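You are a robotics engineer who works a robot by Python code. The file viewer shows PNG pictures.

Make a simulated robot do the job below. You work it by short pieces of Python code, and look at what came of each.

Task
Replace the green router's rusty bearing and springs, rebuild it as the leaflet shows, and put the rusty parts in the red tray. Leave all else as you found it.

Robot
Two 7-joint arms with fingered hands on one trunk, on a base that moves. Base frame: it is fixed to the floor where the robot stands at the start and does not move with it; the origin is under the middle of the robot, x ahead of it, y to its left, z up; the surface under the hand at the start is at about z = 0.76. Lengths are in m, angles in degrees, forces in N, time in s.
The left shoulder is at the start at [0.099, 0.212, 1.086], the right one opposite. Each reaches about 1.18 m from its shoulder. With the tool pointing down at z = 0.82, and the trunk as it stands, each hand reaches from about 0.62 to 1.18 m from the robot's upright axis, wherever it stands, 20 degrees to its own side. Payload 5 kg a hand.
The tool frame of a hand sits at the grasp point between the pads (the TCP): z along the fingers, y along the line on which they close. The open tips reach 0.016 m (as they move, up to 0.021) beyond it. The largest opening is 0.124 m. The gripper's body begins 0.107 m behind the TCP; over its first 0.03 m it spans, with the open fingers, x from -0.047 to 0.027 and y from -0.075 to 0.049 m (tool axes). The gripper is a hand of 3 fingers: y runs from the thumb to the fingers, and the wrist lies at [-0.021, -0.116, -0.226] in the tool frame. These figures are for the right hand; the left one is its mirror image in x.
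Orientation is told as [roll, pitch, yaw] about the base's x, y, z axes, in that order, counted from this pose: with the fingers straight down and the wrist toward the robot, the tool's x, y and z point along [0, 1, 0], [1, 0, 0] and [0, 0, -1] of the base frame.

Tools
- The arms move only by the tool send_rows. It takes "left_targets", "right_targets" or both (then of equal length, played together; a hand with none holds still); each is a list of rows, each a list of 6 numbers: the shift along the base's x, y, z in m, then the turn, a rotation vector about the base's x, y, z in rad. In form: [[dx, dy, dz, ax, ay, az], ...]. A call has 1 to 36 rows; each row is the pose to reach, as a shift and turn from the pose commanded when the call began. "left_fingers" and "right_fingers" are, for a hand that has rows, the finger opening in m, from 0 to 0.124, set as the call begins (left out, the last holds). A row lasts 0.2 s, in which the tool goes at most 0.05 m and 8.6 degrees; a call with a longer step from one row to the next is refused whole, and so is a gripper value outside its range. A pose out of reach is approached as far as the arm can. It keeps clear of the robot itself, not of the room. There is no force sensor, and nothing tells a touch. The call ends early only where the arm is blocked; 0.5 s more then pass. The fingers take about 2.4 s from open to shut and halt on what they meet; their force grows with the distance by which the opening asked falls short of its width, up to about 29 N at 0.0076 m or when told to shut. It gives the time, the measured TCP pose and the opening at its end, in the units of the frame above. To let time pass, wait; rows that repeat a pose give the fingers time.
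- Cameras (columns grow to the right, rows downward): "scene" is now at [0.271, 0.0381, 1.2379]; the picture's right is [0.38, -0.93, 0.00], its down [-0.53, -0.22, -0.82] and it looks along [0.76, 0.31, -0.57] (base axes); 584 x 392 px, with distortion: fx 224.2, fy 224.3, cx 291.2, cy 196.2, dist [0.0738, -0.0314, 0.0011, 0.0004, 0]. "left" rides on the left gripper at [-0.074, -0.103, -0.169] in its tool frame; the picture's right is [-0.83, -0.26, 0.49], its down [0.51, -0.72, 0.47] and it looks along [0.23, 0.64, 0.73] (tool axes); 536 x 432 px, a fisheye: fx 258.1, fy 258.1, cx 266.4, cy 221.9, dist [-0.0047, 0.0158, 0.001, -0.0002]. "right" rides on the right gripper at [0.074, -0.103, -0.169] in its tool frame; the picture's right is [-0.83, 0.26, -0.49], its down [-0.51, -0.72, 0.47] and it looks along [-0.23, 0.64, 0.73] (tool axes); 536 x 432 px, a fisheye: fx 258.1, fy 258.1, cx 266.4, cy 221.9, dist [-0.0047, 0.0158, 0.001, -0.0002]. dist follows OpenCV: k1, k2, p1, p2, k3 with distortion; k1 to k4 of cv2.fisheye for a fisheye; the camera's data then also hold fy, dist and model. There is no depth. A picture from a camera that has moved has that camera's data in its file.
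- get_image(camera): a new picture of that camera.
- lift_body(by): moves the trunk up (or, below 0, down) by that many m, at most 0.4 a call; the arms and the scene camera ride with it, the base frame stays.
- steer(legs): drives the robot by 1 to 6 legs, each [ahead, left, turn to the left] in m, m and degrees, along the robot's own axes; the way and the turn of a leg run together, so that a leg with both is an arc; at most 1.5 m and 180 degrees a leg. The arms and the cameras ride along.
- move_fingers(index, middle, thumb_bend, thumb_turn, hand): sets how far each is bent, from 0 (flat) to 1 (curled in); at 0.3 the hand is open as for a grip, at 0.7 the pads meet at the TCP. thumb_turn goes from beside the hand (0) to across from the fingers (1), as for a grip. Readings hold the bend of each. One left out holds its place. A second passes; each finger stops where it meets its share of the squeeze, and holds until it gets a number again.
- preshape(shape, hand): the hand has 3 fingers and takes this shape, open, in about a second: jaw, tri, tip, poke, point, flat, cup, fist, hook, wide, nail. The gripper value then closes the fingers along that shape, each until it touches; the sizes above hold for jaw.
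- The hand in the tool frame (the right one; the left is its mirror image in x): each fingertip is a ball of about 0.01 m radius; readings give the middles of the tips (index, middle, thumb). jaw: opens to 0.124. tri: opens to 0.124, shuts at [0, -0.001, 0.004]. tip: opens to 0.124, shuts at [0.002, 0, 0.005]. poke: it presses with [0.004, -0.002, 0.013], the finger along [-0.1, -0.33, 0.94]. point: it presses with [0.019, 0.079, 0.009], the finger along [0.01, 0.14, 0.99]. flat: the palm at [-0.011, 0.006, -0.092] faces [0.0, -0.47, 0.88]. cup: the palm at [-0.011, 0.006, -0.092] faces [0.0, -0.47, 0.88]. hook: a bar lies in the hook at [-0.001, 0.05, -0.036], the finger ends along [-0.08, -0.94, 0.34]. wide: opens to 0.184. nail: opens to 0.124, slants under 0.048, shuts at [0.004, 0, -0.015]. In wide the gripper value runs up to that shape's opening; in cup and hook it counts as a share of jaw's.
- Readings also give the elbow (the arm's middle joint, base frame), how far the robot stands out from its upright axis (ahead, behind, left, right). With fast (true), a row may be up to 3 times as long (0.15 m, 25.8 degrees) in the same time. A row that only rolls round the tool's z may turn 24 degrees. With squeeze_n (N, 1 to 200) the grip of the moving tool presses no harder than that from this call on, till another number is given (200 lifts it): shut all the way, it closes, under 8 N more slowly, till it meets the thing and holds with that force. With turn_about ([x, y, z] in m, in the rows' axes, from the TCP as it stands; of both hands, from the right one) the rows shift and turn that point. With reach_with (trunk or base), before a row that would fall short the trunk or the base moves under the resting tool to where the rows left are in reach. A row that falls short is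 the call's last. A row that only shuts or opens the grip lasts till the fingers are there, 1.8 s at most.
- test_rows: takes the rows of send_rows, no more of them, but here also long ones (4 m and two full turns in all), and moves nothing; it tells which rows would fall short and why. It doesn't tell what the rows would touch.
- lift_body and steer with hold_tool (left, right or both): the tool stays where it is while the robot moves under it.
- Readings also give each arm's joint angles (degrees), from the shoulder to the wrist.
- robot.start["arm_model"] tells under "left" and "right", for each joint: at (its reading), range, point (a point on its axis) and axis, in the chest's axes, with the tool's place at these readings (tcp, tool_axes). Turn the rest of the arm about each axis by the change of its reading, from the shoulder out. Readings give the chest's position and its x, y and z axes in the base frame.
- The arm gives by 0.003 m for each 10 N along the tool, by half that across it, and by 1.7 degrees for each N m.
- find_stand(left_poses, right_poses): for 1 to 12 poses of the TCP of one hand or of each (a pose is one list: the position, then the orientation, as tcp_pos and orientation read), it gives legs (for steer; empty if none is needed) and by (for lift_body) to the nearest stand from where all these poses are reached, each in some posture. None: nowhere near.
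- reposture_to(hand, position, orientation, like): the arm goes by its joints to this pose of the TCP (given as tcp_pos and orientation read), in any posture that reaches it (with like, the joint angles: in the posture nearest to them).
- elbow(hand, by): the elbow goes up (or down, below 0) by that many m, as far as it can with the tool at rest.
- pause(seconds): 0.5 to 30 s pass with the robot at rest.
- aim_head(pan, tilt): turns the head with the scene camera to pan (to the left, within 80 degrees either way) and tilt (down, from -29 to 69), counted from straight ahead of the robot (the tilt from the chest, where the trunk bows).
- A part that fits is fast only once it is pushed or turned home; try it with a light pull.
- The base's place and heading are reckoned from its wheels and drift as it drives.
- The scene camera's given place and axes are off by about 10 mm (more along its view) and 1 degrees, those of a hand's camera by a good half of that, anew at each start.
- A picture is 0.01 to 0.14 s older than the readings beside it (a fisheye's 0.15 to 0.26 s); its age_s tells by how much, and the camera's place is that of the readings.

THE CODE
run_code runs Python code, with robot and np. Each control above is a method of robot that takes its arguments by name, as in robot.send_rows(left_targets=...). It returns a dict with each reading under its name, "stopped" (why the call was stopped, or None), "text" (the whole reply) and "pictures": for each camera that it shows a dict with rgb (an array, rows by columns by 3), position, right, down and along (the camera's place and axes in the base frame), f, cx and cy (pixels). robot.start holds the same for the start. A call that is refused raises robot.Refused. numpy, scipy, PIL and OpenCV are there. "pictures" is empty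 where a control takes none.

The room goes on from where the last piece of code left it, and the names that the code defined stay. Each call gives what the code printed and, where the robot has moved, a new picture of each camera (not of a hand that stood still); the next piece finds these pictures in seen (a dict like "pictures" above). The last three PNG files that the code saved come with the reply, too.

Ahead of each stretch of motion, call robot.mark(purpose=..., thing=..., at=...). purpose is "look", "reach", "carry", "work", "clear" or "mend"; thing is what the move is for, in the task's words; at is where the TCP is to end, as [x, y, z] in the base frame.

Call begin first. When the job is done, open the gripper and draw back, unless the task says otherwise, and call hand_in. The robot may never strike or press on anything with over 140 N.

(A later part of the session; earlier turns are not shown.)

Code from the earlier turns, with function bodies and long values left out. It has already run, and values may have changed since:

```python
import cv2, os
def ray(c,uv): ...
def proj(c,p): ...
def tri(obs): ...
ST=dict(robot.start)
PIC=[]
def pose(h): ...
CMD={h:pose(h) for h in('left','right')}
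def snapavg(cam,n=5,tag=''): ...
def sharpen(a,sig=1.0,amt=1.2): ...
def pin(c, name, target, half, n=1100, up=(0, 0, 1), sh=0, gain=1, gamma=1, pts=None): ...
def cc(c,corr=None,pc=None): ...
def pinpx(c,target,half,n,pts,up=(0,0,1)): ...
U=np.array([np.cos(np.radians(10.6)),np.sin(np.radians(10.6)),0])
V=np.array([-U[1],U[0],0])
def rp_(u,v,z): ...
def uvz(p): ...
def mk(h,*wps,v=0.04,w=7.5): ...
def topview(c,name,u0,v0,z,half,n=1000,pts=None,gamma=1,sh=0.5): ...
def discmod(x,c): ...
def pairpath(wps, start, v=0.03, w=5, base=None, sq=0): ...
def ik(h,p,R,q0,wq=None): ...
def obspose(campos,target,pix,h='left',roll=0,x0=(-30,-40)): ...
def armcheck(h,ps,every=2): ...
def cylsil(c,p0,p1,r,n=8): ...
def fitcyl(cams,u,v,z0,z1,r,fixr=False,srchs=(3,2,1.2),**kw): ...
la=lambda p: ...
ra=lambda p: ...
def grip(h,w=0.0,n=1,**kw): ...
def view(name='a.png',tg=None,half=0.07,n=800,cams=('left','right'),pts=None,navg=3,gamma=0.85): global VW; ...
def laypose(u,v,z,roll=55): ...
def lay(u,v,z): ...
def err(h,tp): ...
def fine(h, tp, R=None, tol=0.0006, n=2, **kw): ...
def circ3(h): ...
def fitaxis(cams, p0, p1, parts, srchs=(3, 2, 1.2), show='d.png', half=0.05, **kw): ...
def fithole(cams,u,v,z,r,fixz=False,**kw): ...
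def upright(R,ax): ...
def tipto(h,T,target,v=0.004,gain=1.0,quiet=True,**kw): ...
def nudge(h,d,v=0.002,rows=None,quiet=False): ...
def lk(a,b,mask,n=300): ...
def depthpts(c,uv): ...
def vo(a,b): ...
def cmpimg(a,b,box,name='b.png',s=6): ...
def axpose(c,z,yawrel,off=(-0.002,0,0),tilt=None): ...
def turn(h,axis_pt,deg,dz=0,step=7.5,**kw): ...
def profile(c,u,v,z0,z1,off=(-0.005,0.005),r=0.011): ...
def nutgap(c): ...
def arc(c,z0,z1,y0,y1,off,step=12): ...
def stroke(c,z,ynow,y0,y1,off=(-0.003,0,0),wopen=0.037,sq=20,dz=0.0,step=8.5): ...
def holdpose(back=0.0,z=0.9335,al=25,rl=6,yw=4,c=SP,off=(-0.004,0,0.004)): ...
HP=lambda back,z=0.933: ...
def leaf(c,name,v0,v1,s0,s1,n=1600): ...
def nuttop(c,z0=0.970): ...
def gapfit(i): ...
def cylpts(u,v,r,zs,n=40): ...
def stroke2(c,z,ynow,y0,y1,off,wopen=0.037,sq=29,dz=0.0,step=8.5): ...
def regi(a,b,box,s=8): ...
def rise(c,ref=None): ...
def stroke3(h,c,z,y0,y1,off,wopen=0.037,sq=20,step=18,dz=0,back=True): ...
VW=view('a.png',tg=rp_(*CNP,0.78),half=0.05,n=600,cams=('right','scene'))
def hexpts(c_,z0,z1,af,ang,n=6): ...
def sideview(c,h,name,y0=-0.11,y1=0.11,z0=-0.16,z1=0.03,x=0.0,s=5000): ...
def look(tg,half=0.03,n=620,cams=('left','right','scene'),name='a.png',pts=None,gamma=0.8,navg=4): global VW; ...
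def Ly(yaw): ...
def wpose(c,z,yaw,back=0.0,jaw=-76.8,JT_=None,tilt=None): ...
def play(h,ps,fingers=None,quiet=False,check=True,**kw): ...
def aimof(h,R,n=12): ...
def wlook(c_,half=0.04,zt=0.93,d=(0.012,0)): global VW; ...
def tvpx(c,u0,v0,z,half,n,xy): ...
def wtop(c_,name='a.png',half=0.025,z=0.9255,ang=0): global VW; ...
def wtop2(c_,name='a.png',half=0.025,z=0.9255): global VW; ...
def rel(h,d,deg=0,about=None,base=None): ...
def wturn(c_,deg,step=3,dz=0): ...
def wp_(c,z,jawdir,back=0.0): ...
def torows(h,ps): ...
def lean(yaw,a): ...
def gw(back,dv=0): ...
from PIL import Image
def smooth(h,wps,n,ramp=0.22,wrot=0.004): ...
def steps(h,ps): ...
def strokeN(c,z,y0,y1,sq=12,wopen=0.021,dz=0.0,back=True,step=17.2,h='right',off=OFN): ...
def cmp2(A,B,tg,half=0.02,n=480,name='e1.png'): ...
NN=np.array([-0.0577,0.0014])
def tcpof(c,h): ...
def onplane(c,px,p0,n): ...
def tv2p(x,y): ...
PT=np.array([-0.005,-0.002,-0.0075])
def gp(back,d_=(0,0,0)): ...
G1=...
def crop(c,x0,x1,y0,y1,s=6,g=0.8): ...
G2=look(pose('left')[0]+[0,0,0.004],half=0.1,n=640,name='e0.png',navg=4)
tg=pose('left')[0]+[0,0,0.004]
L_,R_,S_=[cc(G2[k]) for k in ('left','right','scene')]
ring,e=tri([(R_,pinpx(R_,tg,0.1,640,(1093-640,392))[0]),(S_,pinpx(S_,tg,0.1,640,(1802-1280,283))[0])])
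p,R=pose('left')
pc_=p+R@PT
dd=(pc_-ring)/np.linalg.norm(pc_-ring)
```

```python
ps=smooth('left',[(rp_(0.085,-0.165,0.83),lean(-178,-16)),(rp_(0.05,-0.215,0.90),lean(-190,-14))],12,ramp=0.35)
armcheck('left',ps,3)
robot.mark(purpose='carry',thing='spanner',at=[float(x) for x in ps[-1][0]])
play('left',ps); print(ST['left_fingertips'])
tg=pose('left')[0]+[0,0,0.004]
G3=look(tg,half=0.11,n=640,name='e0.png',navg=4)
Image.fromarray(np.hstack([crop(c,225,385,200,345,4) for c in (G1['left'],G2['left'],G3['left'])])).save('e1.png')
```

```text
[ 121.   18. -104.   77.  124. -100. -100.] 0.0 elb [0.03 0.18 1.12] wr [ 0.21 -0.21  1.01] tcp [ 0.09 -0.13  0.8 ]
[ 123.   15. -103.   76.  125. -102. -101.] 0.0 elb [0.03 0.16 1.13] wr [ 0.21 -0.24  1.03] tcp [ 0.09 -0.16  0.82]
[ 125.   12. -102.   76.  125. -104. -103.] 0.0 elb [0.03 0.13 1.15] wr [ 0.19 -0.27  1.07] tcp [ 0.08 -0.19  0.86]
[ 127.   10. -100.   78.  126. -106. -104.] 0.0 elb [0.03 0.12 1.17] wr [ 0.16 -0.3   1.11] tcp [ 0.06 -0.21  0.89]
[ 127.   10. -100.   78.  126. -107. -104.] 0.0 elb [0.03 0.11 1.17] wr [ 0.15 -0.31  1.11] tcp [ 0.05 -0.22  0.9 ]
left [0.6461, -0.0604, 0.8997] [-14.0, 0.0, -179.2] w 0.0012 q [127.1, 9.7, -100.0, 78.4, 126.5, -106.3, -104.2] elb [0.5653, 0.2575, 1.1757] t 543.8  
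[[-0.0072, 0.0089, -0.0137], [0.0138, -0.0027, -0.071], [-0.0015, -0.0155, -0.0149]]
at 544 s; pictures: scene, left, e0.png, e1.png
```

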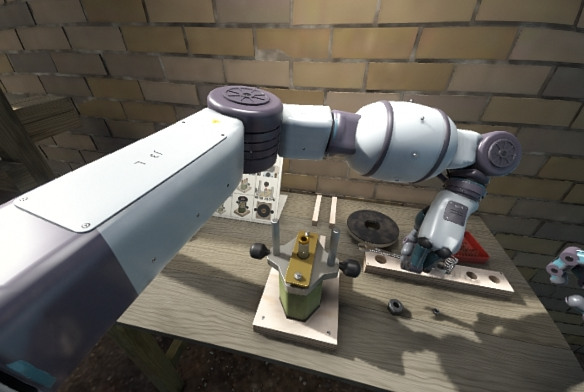

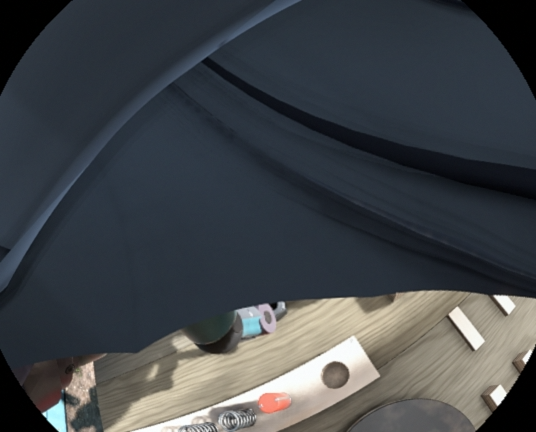

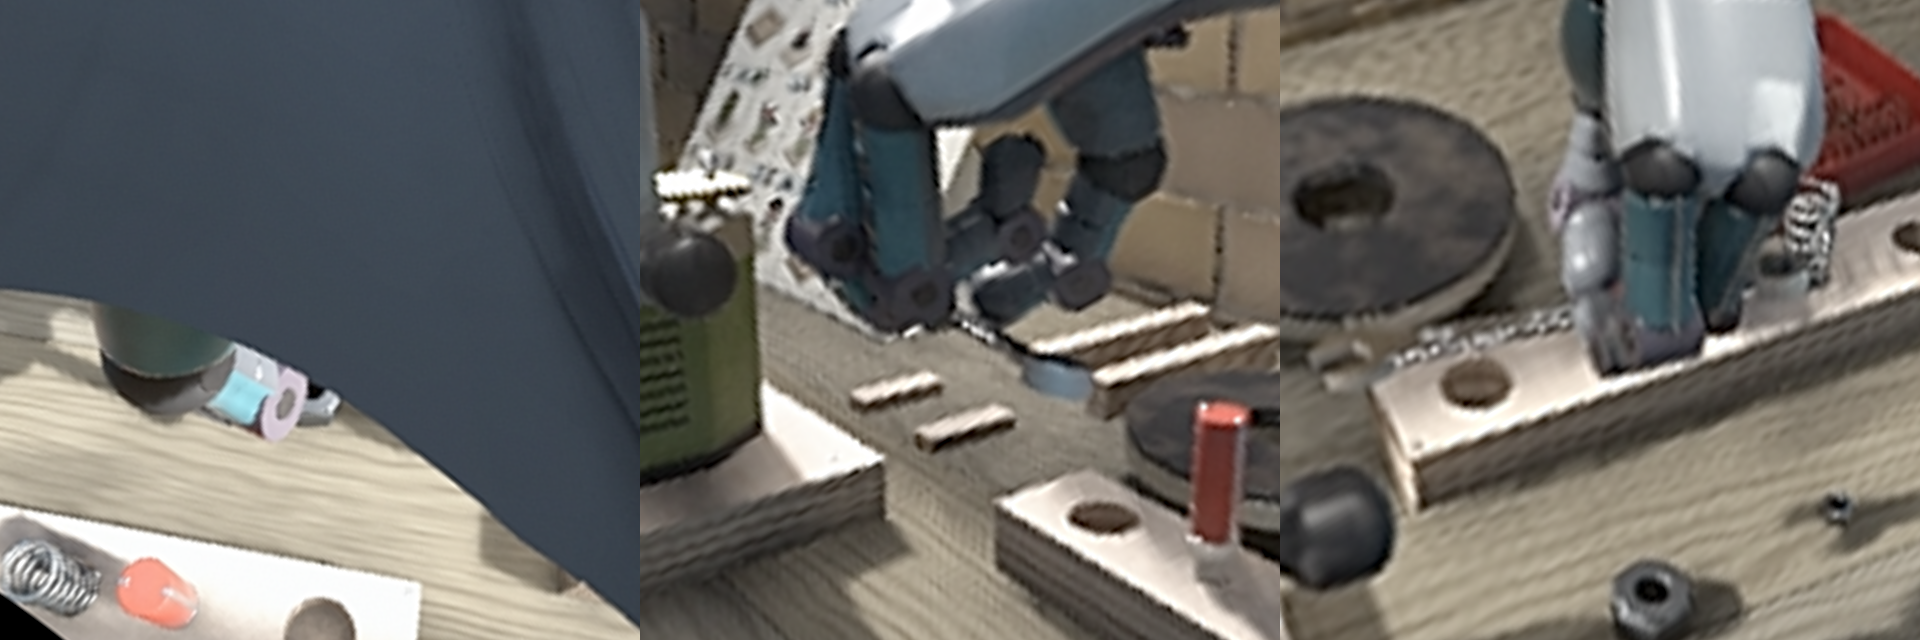

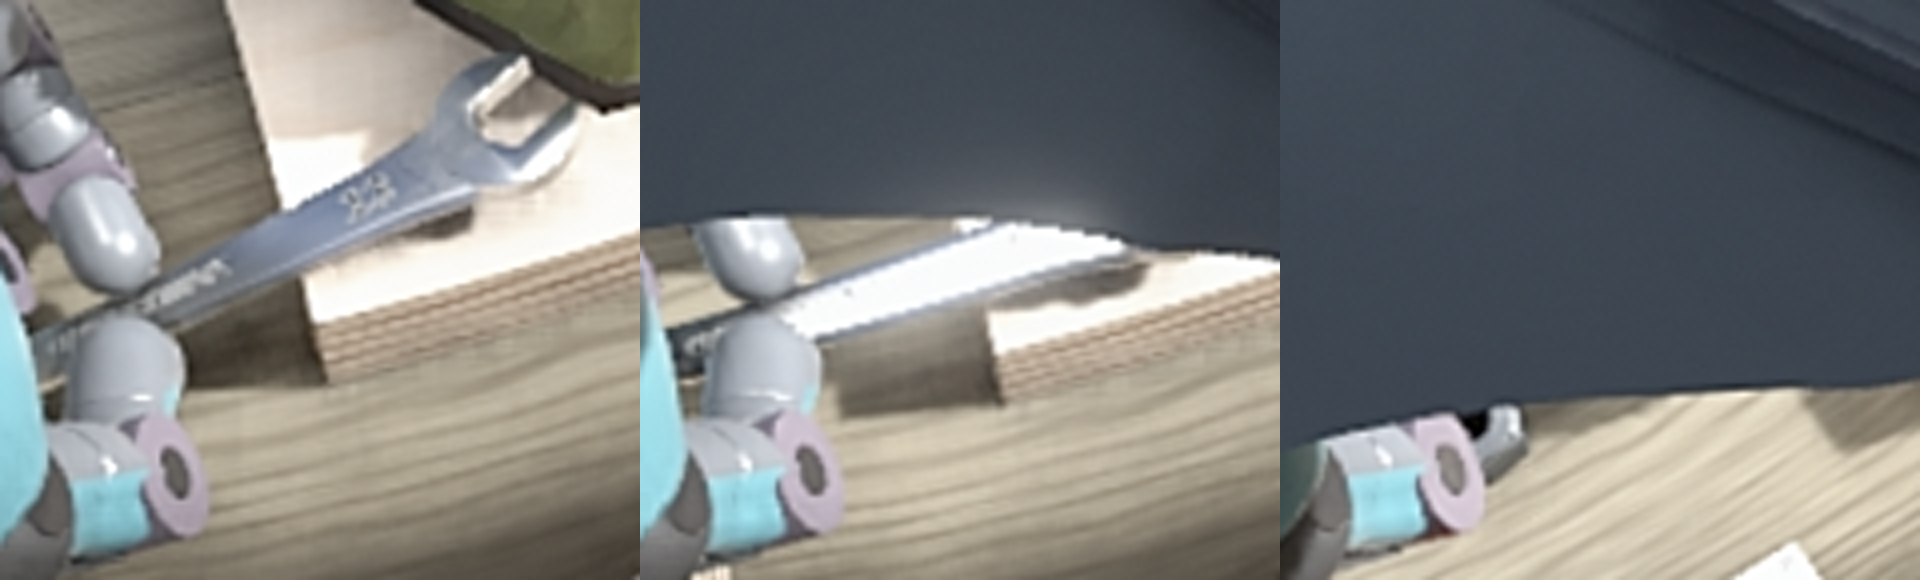

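```python
R_,S_=[cc(G3[k]) for k in ('right','scene')]
Image.fromarray(np.hstack([pin(R_,None,tg,0.07,950,sh=0.8,gamma=0.7),pin(S_,None,tg,0.115,950,sh=0.8,gamma=0.8)])).save('e1.png')
ring,e=tri([(R_,pinpx(R_,tg,0.11,640,(1060-640,372))[0]),(S_,pinpx(S_,tg,0.11,640,(1778-1280,275))[0])]); print('ring',uvz(ring),e)
p,R=pose('left'); pc_=p+R@PT; print('pinch',uvz(pc_))
hd=ray(S_,pinpx(S_,tg,0.11,640,(1332-1280,372))[0]); 
ts=np.linspace(0.3,0.7,4001); X=S_['position']+ts[:,None]*hd; dist=np.linalg.norm(X-ring,axis=1)
for i in np.where(np.diff(np.sign(dist-0.151)))[0]: print('head cand',uvz(X[i]),np.linalg.norm(X[i]-pc_))
```

```text
ring [ 0.0403 -0.2782  0.9069] [[0.6, -0.2], [-0.1, 0.4]]
pinch [ 0.0531 -0.2112  0.9082]
at 544 s; pictures: e1.png
```

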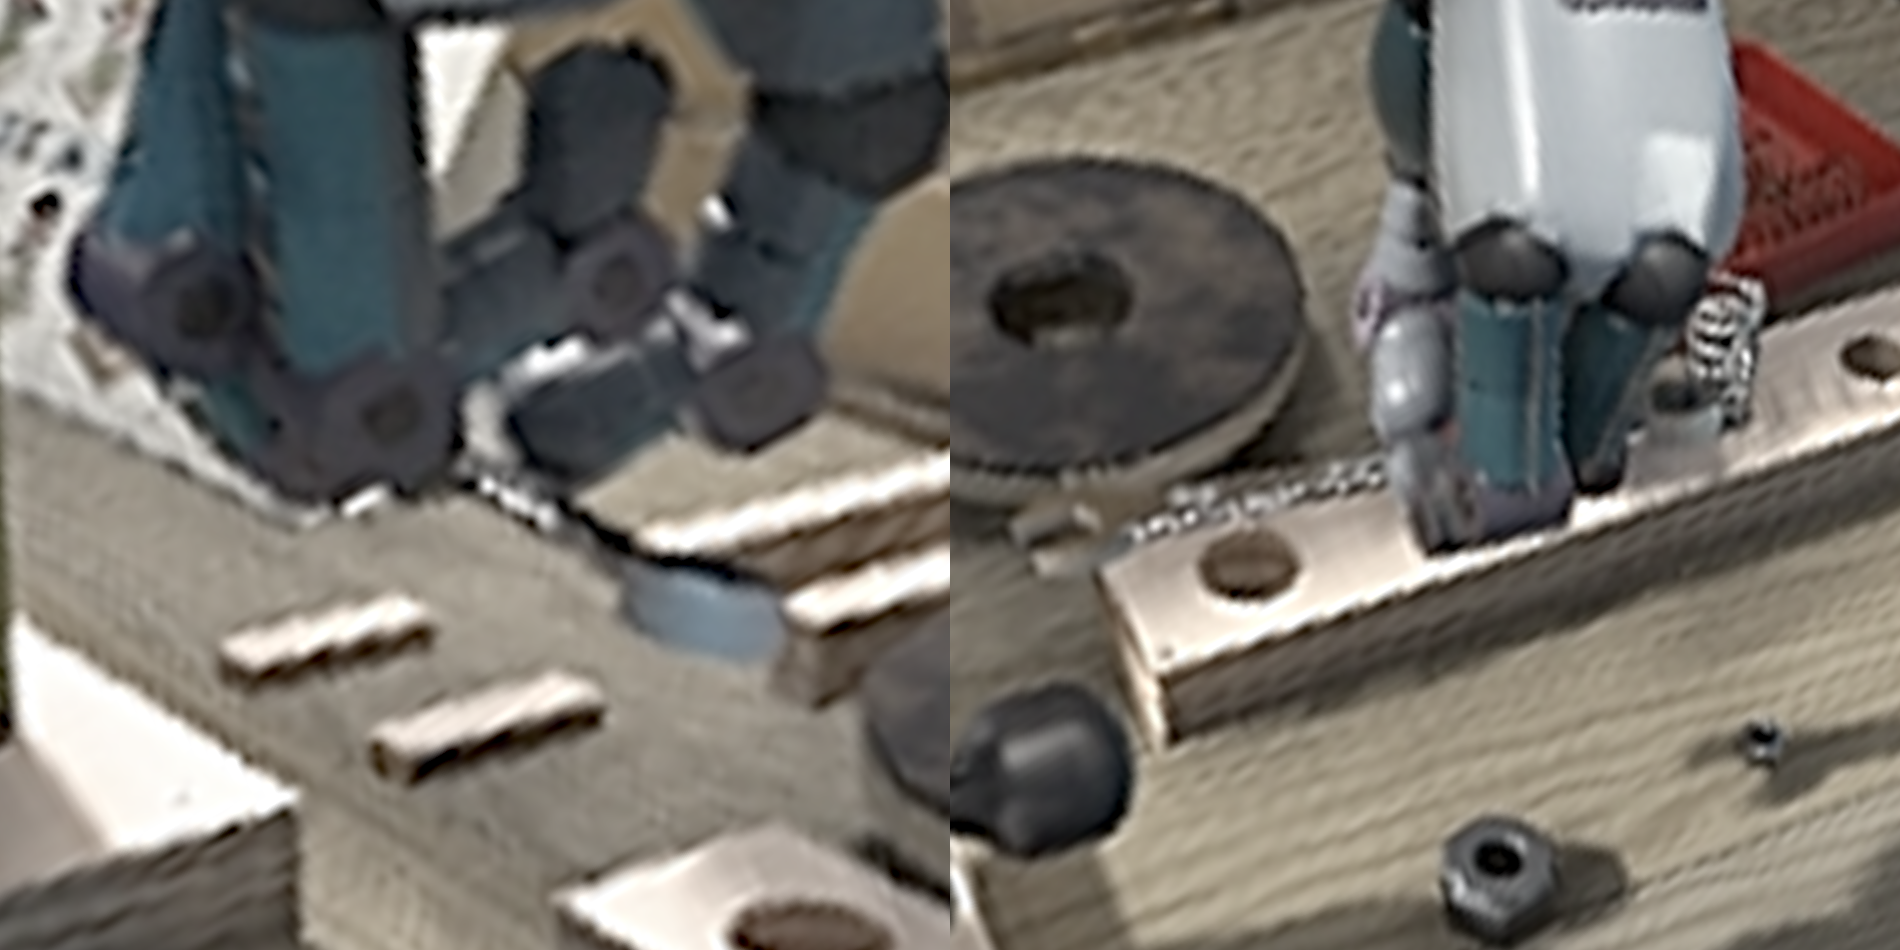

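```python
print(PIC[239]['st']['left_joint angles'],PIC[239]['st']['left_elbow'])
Image.fromarray(np.clip(PIC[239]['rgb'],0,255).astype(np.uint8)).resize((1072,864)).save('e1.png')
def spose(c,z,shank,ln,L=0.085,back=0.0):
    # pinch placed L behind jaw centre c (moved 'back' along jaw dir), pinch height z
    a=np.radians(shank); j=np.radians(shank+12.6); R=lean(shank+90-360,ln)
    P=rp_(c[0]-L*np.cos(a)-back*np.cos(j),c[1]-L*np.sin(a)-back*np.sin(j),z)
    return P-R@PT,R
for ln in (-13,-7,0):
    print('lean',ln)
    ps=mk('left',(rp_(-0.03,-0.21,0.94),lean(-205,ln)),spose(NN,0.935,47.4,ln,back=0.03),spose(NN,0.9225,47.4,ln),spose(NN,0.9225,65,ln),spose(NN,0.9225,80,ln))
    armcheck('left',ps,4); print(robot.test_rows(left_targets=torows('left',ps))['text'][:60])
```

```text
[130.7, 26.2, -91.7, 122.5, 130.0, -103.3, -112.6] [0.5298, 0.3932, 1.1942]
lean -13
[ 128.   10.  -99.   82.  127. -107. -104.] 0.0 elb [0.03 0.12 1.18] wr [ 0.13 -0.31  1.12] tcp [ 0.03 -0.21  0.91]
[ 131.   16.  -98.  108.  126. -107. -105.] 0.0 elb [0.03 0.17 1.2 ] wr [-0.03 -0.27  1.15] tcp [-0.08 -0.15  0.93]
[ 130.   24.  -99.  119.  124. -104. -104.] 0.0 elb [0.02 0.24 1.19] wr [-0.05 -0.19  1.13] tcp [-0.11 -0.07  0.91]
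[ 130.   28. -100.  111.  129.  -98.  -92.] 0.0 elb [0.02 0.26 1.19] wr [ 0.03 -0.18  1.13] tcp [-0.07 -0.09  0.91]
every row is in reach
left fingertips at the last pose, as n
lean -7
[ 128.   10.  -99.   82.  127. -106. -105.] 0.0 elb [0.03 0.12 1.18] wr [ 0.13 -0.31  1.12] tcp [ 0.03 -0.21  0.91]
[ 129.   18.  -96.  109.  126. -105. -109.] 0.0 elb [0.03 0.19 1.19] wr [-0.02 -0.25  1.15] tcp [-0.08 -0.15  0.93]
[ 128.   27.  -97.  120.  124. -103. -107.] 0.0 elb [0.02 0.26 1.18] wr [-0.04 -0.18  1.14] tcp [-0.11 -0.07  0.91]
[128.  30. -97. 113. 128. -95. -95.] 0.0 elb [0.01 0.29 1.18] wr [ 0.03 -0.15  1.14] tcp [-0.08 -0.09  0.91]
every row is in reach
left fingertips at the last pose, as n
lean 0
[ 127.   11.  -99.   82.  127. -106. -106.] 0.0 elb [0.03 0.12 1.18] wr [ 0.13 -0.3   1.12] tcp [ 0.04 -0.21  0.91]
[ 127.   20.  -93.  105.  127. -103. -112.] 0.0 elb [0.03 0.2  1.18] wr [ 0.02 -0.24  1.16] tcp [-0.07 -0.17  0.94]
[ 127.   30.  -94.  122.  124. -103. -115.] 0.0 elb [0.02 0.28 1.17] wr [-0.04 -0.16  1.14] tcp [-0.12 -0.07  0.92]
[ 126.   33.  -94.  115.  128.  -94. -101.] 0.0 elb [0.01 0.31 1.17] wr [ 0.03 -0.13  1.14] tcp [-0.08 -0.09  0.92]
[126.  34. -94. 114. 128. -93. -99.] 0.0 elb [0.01 0.31 1.17] wr [ 0.03 -0.13  1.14] tcp [-0.08 -0.09  0.92]
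every row is in reach
left fingertips at the last pose, as n
at 544 s; pictures: scene, e1.png
```

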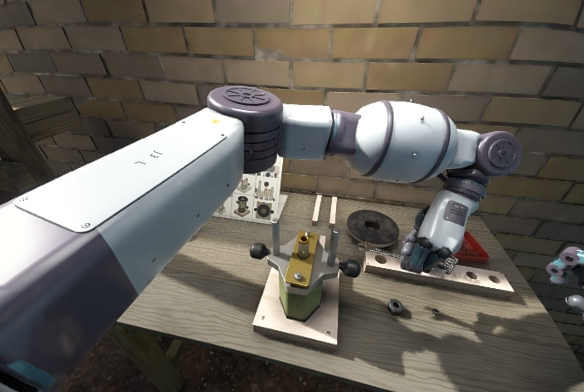

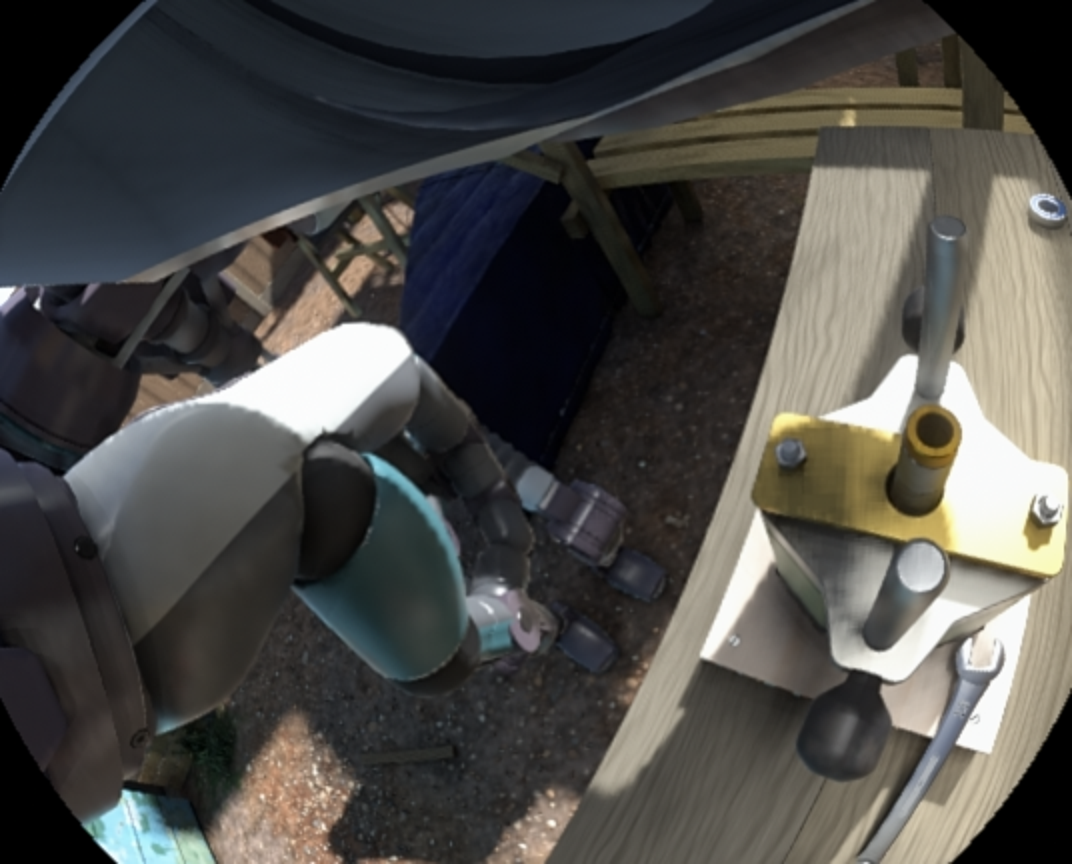

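```python
LN=-9
ps=smooth('left',[(rp_(-0.01,-0.215,0.935),lean(-203,-12)),(rp_(-0.085,-0.165,0.945),lean(-217,-10)),spose(NN,0.941,47.4,LN,back=0.024)],20,ramp=0.3)
print(steps('left',ps))
robot.mark(purpose='carry',thing='spanner',at=[float(x) for x in ps[-1][0]])
play('left',ps); print(ST['left_fingertips'])
H0=look(rp_(NN[0]-0.02,NN[1]-0.02,0.93),half=0.06,n=640,name='e0.png',navg=5)
```

```text
(np.float64(0.018), np.float64(3.2))
left [0.4442, 0.0347, 0.9336] [-8.7, 0.2, 148.2] w 0.0021 q [133.6, 22.5, -99.7, 121.7, 126.1, -102.4, -110.2] elb [0.5347, 0.3602, 1.2228] t 548.1  
[[-0.0057, 0.0099, -0.0127], [0.0138, -0.0027, -0.071], [-0.0035, -0.0153, -0.0167]]
at 548 s; pictures: scene, left, e0.png
```

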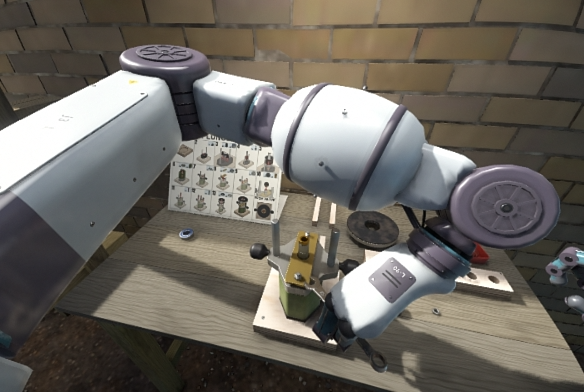

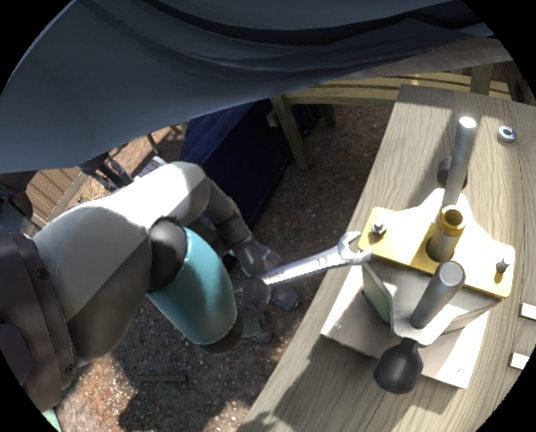

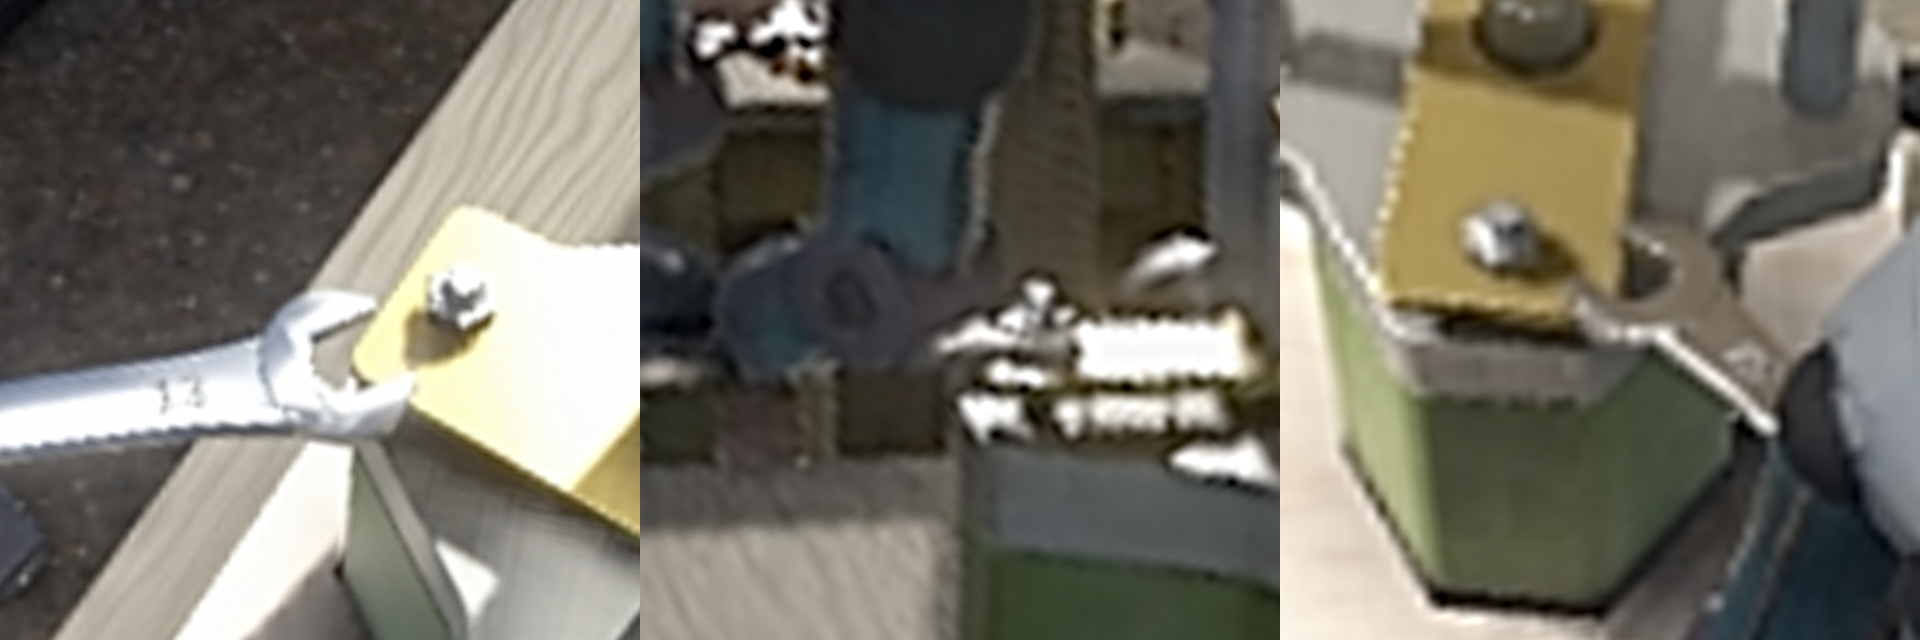

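```python
tg=rp_(NN[0]-0.008,NN[1]-0.014,0.927)
L_,S_=cc(H0['left']),cc(H0['scene'])
Image.fromarray(np.hstack([pin(L_,None,tg,0.032,950,sh=0.8,gamma=1.6),pin(S_,None,tg,0.032,950,sh=0.8,gamma=1.0)])).save('e1.png')
```

```text
at 548 s; pictures: e1.png
```

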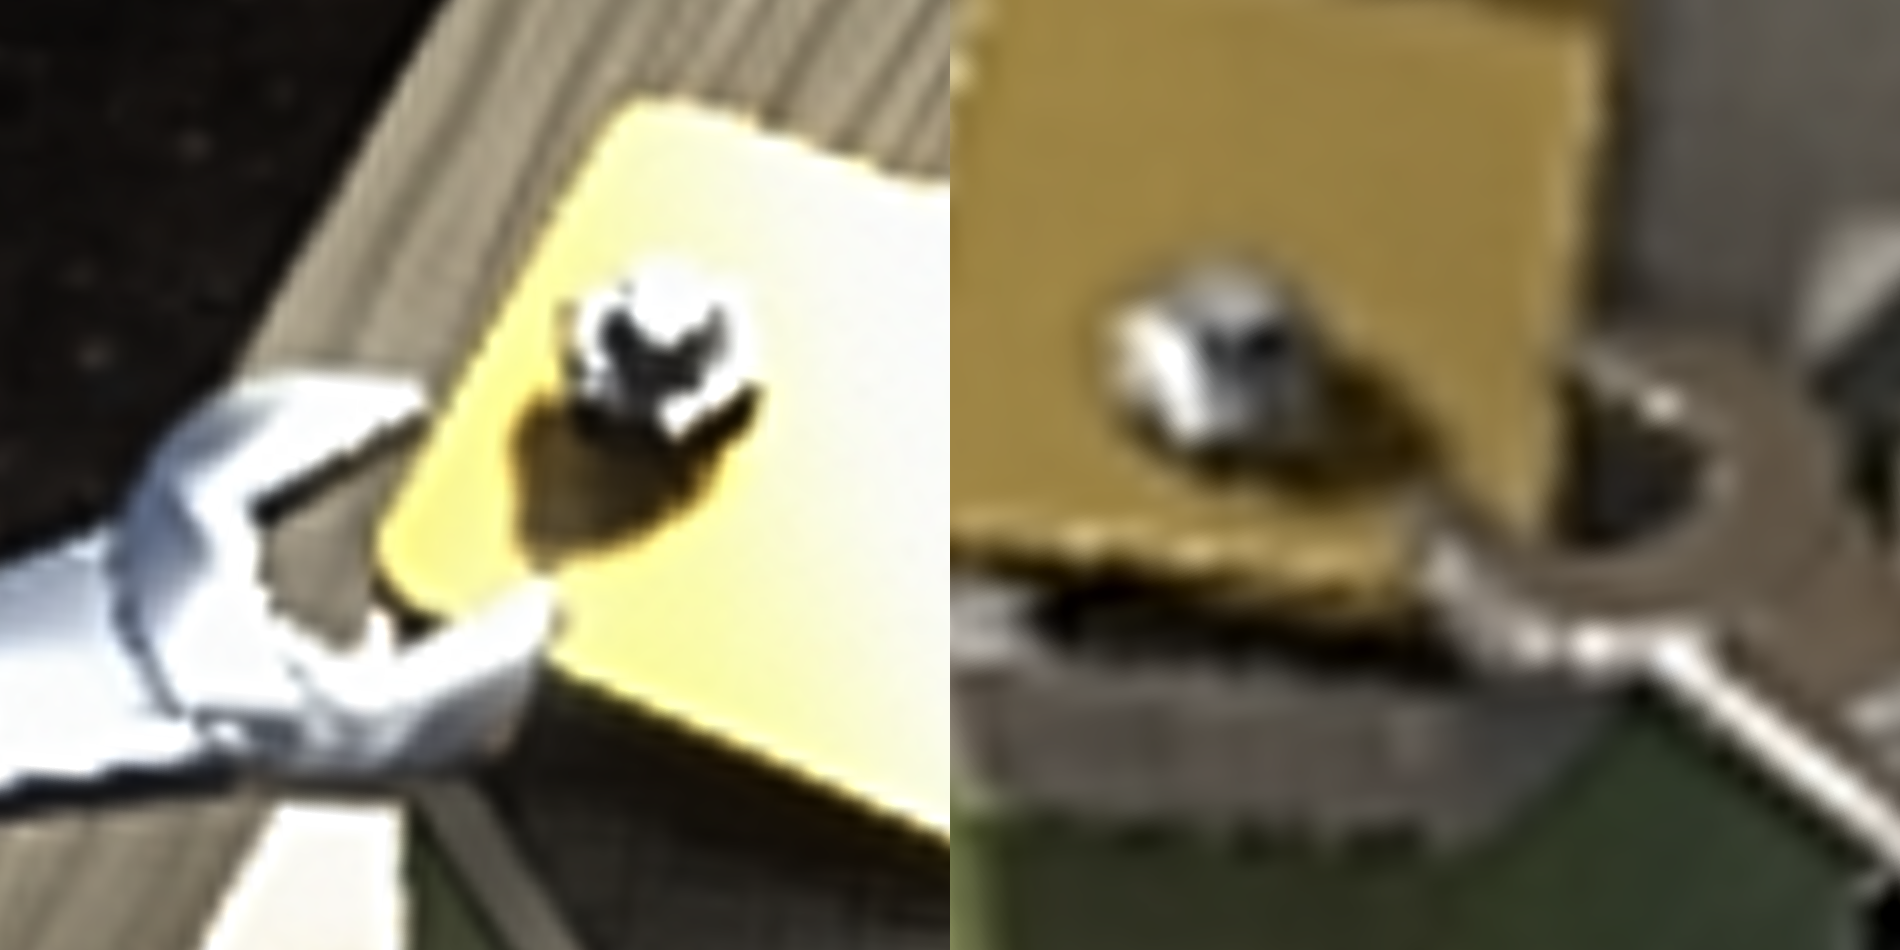

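```python
def T2(a,b,half=0.032,n=950):
    p,e=tri([(L_,pinpx(L_,tg,half,n,a)[0]),(S_,pinpx(S_,tg,half,n,(b[0]-n,b[1]))[0])]); return uvz(p),e
rod,e=T2((668,292),(1228,290)); print('rod',rod,e)
for nme,a,b in [('tipA',(425,392),(1425,500)),('tipB',(548,585),(1590,330)),('seat',(258,590),(1712,520))]:
    q,e=T2(a,b); print(nme,q,((q-rod)*1000).round(1),e)
ringp,e=tri([(S_,np.array([379.5,364.5])),(cc(H0['right']),proj(cc(H0['right']),pose('left')[0]))]); 
print(uvz(pose('left')[0]+pose('left')[1]@PT))
Image.fromarray(np.hstack([topview(L_,None,NN[0]-0.008,NN[1]-0.014,0.931,0.03,950,gamma=1.6),topview(S_,None,NN[0]-0.008,NN[1]-0.014,0.931,0.03,950)])).save('e1.png')
```

```text
rod [-0.0578  0.0014  0.9351] [[0.2, -0.1], [0.0, 0.1]]
tipA [-0.0705 -0.0121  0.9321] [-12.7 -13.6  -3. ] [[-0.9, 1.1], [-0.5, -0.5]]
tipB [-0.0567 -0.0222  0.9334] [  1.1 -23.7  -1.7] [[-0.6, 0.8], [-0.3, -0.3]]
seat [-0.0728 -0.0315  0.9357] [-15.  -32.9   0.6] [[-0.7, 1.0], [-0.4, -0.3]]
[-0.1263 -0.0818  0.9418]
at 548 s; pictures: e1.png
```

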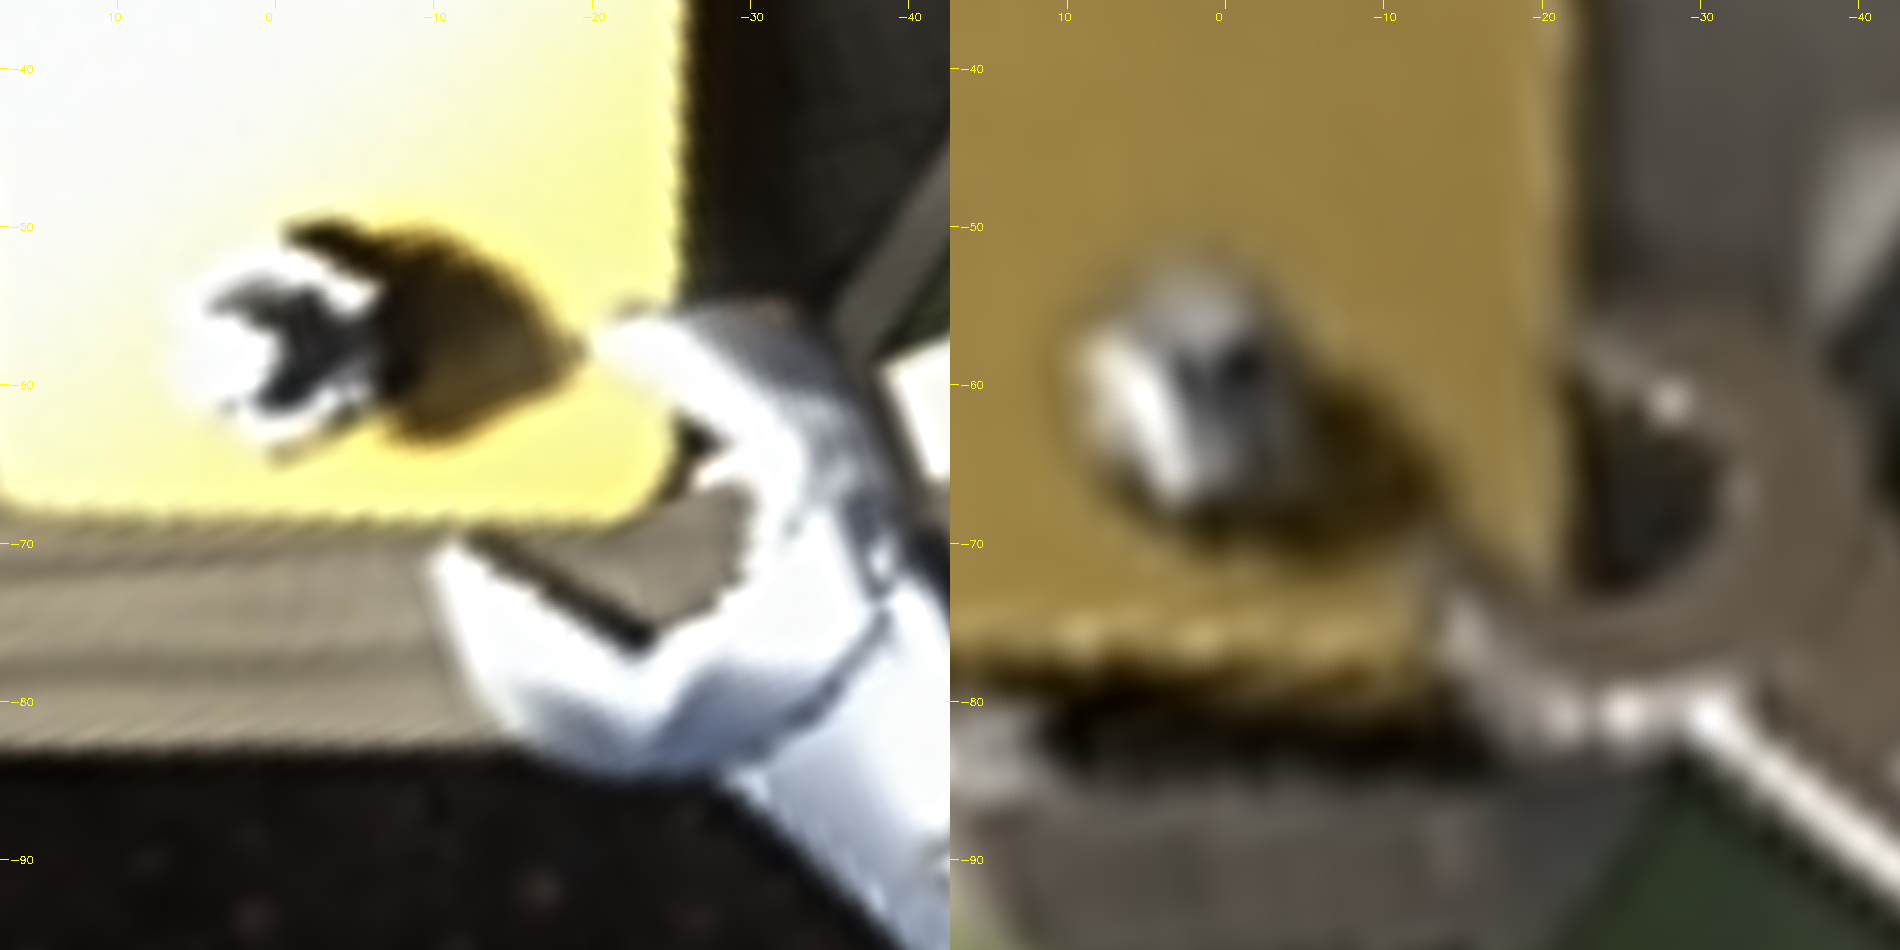

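```python
def jd(f,l,dz=0,j=60):
    a=np.radians(j); return (f*np.cos(a)-l*np.sin(a),f*np.sin(a)+l*np.cos(a),dz)
b=CMD['left']; HC=(-0.067,-0.023)
ps=[rel('left',jd(f,l,z),g,HC,b) for f,l,z,g in [(3,1.5,-0.5,0.7),(7,3.3,-1.5,1.5),(9,4,-4,2),(9,4,-8,2),(9,4,-12,2),(9,4,-15.5,2),(9,4,-17,2)]]
robot.mark(purpose='work',thing='near nut',at=[float(x) for x in ps[-1][0]])
play('left',ps); print(ST['left_fingertips'])
def nview(c_,z=0.9265,half=0.025,name='e1.png'):
    global VW,L_,S_
    VW={k:snapavg(k,6) for k in ('left','scene','right')}; L_,S_=cc(VW['left']),cc(VW['scene'])
    Image.fromarray(np.hstack([topview(L_,None,c_[0],c_[1],z,half,720,gamma=1.7),topview(S_,None,c_[0],c_[1],z,half,720),pin(cc(VW['right']),None,rp_(c_[0]-0.03,c_[1]-0.03,z),0.07,720,sh=0.8,gamma=0.7)[:,110:610]])).save(name); return VW
H1=nview(NN-[0.003,0.006],z=0.9295)
```

```text
left [0.4445, 0.0414, 0.9157] [-8.9, 0.2, 149.9] w 0.0029 q [132.8, 23.6, -101.2, 122.1, 124.7, -101.1, -109.8] elb [0.5365, 0.3706, 1.2152] t 550.0  
[[-0.0057, 0.0099, -0.0127], [0.0125, -0.0026, -0.0671], [-0.0035, -0.0156, -0.0164]]
at 550 s; pictures: scene, left, e1.png
```

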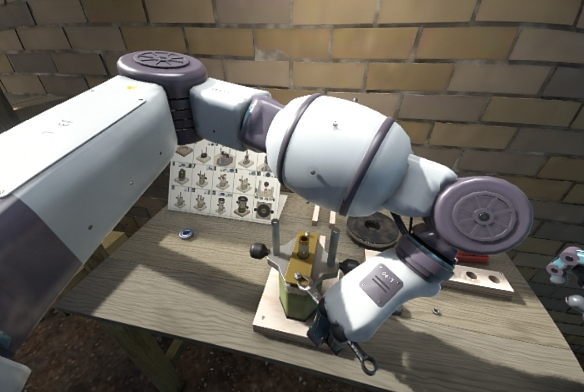

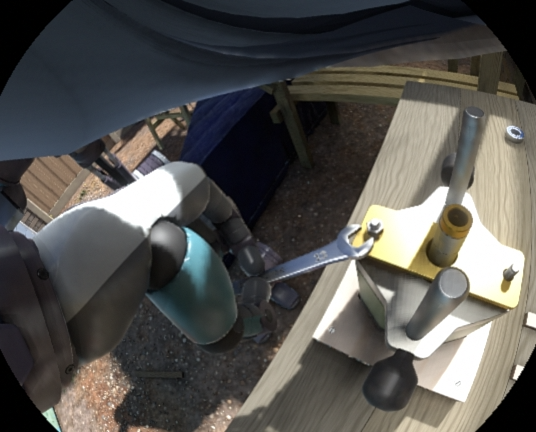

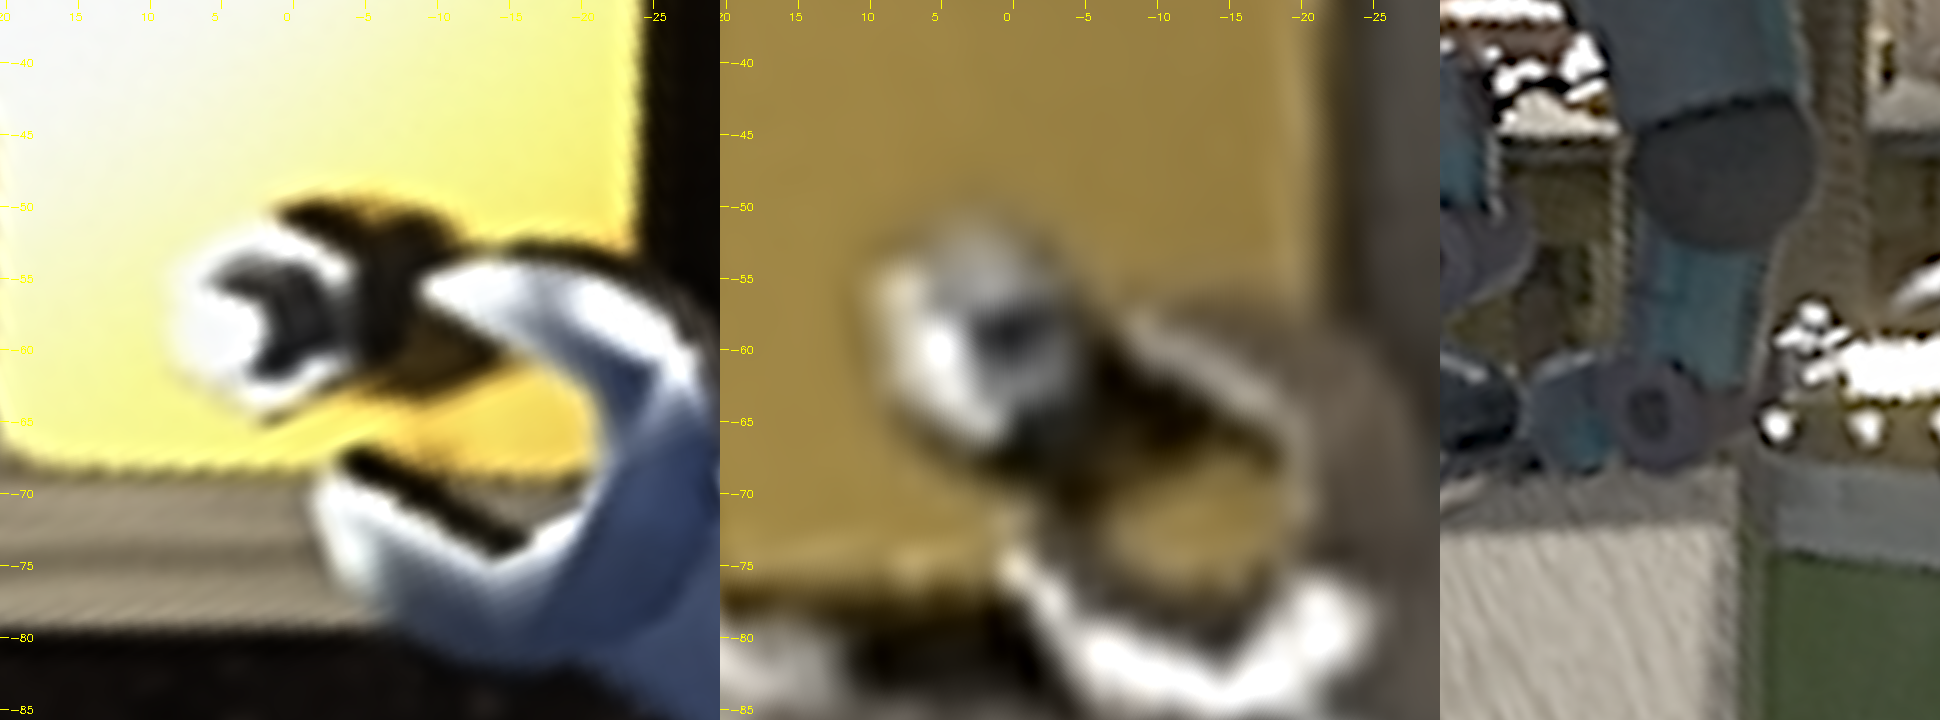

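```python
b=CMD['left']
play('left',[rel('left',jd(f,0,0,61),0,None,b) for f in (2,5,8,11,14,16,17.3)]); print(ST['left_fingertips'])
H2=nview(NN-[0.003,0.006],z=0.9295)
```

```text
left [0.45, 0.0585, 0.9153] [-8.9, 0.2, 149.9] w 0.0036 q [132.6, 25.8, -101.2, 122.7, 123.9, -102.1, -111.0] elb [0.5295, 0.3856, 1.2111] t 551.7  
[[-0.0059, 0.0106, -0.0151], [0.0127, -0.0038, -0.0651], [-0.0035, -0.0156, -0.0164]]
at 552 s; pictures: scene, left, e1.png
```

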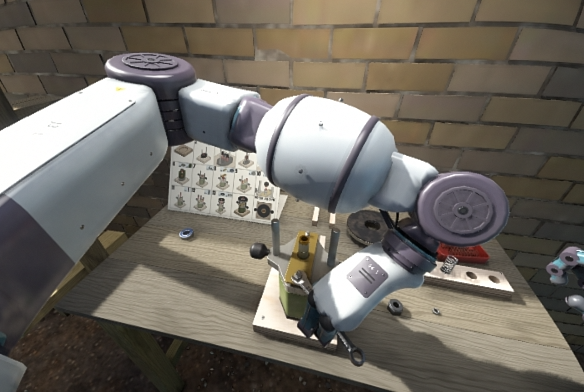

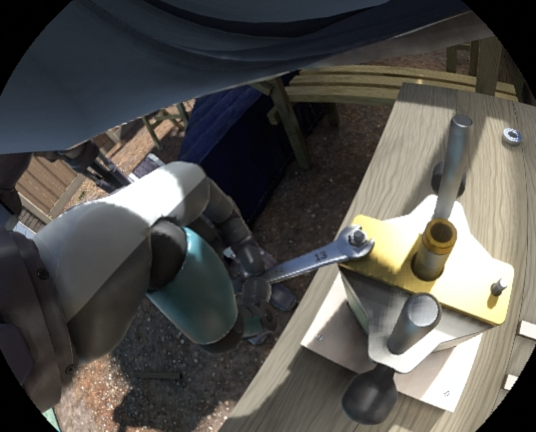

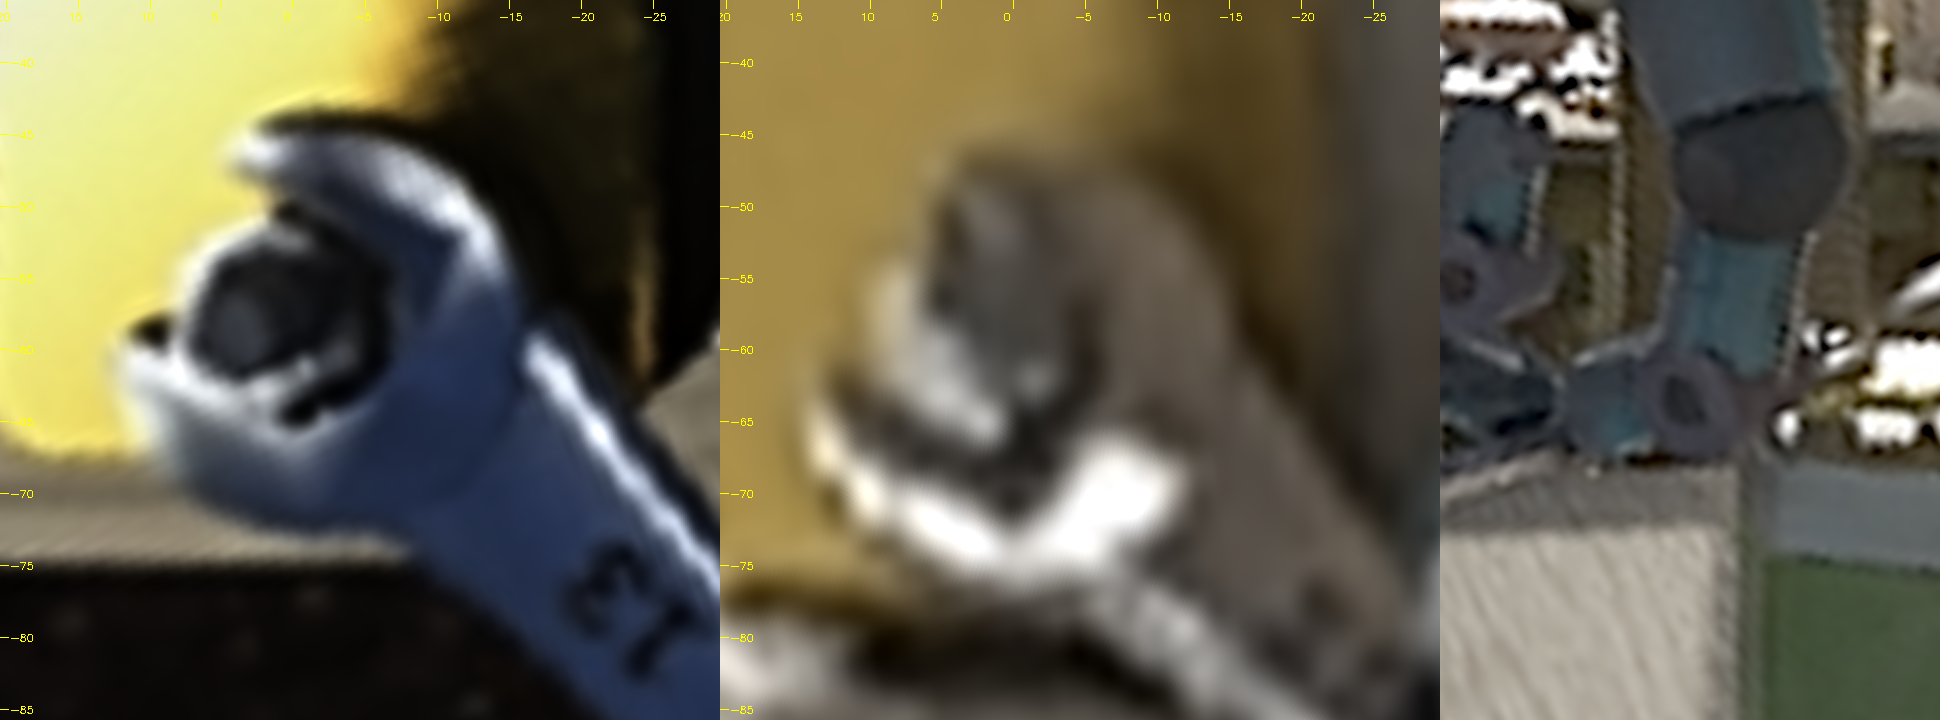

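```python
b=CMD['left']; NT=(-0.0577,0.0014)
play('left',[rel('left',(0,0,0),g,NT,b) for g in (0.3,1.5,3.5,6,9,12,15)],fingers=0,squeeze_n=14); print(ST['left_fingertips'],((pose('left')[0]-CMD['left'][0])*1000).round(1))
H3=nview(NN-[0.003,0.006],z=0.9295)
```

```text
left [0.4684, 0.0495, 0.9156] [-9.1, 0.2, 165.3] w 0.0032 q [131.9, 27.2, -101.3, 117.6, 127.1, -98.1, -102.9] elb [0.5243, 0.4018, 1.2121] t 553.7  
[[-0.0063, 0.0116, -0.0133], [0.0135, -0.0041, -0.0627], [-0.0036, -0.0148, -0.0167]] [-2.5  1.  -0.2]
at 554 s; pictures: scene, left, e1.png
```

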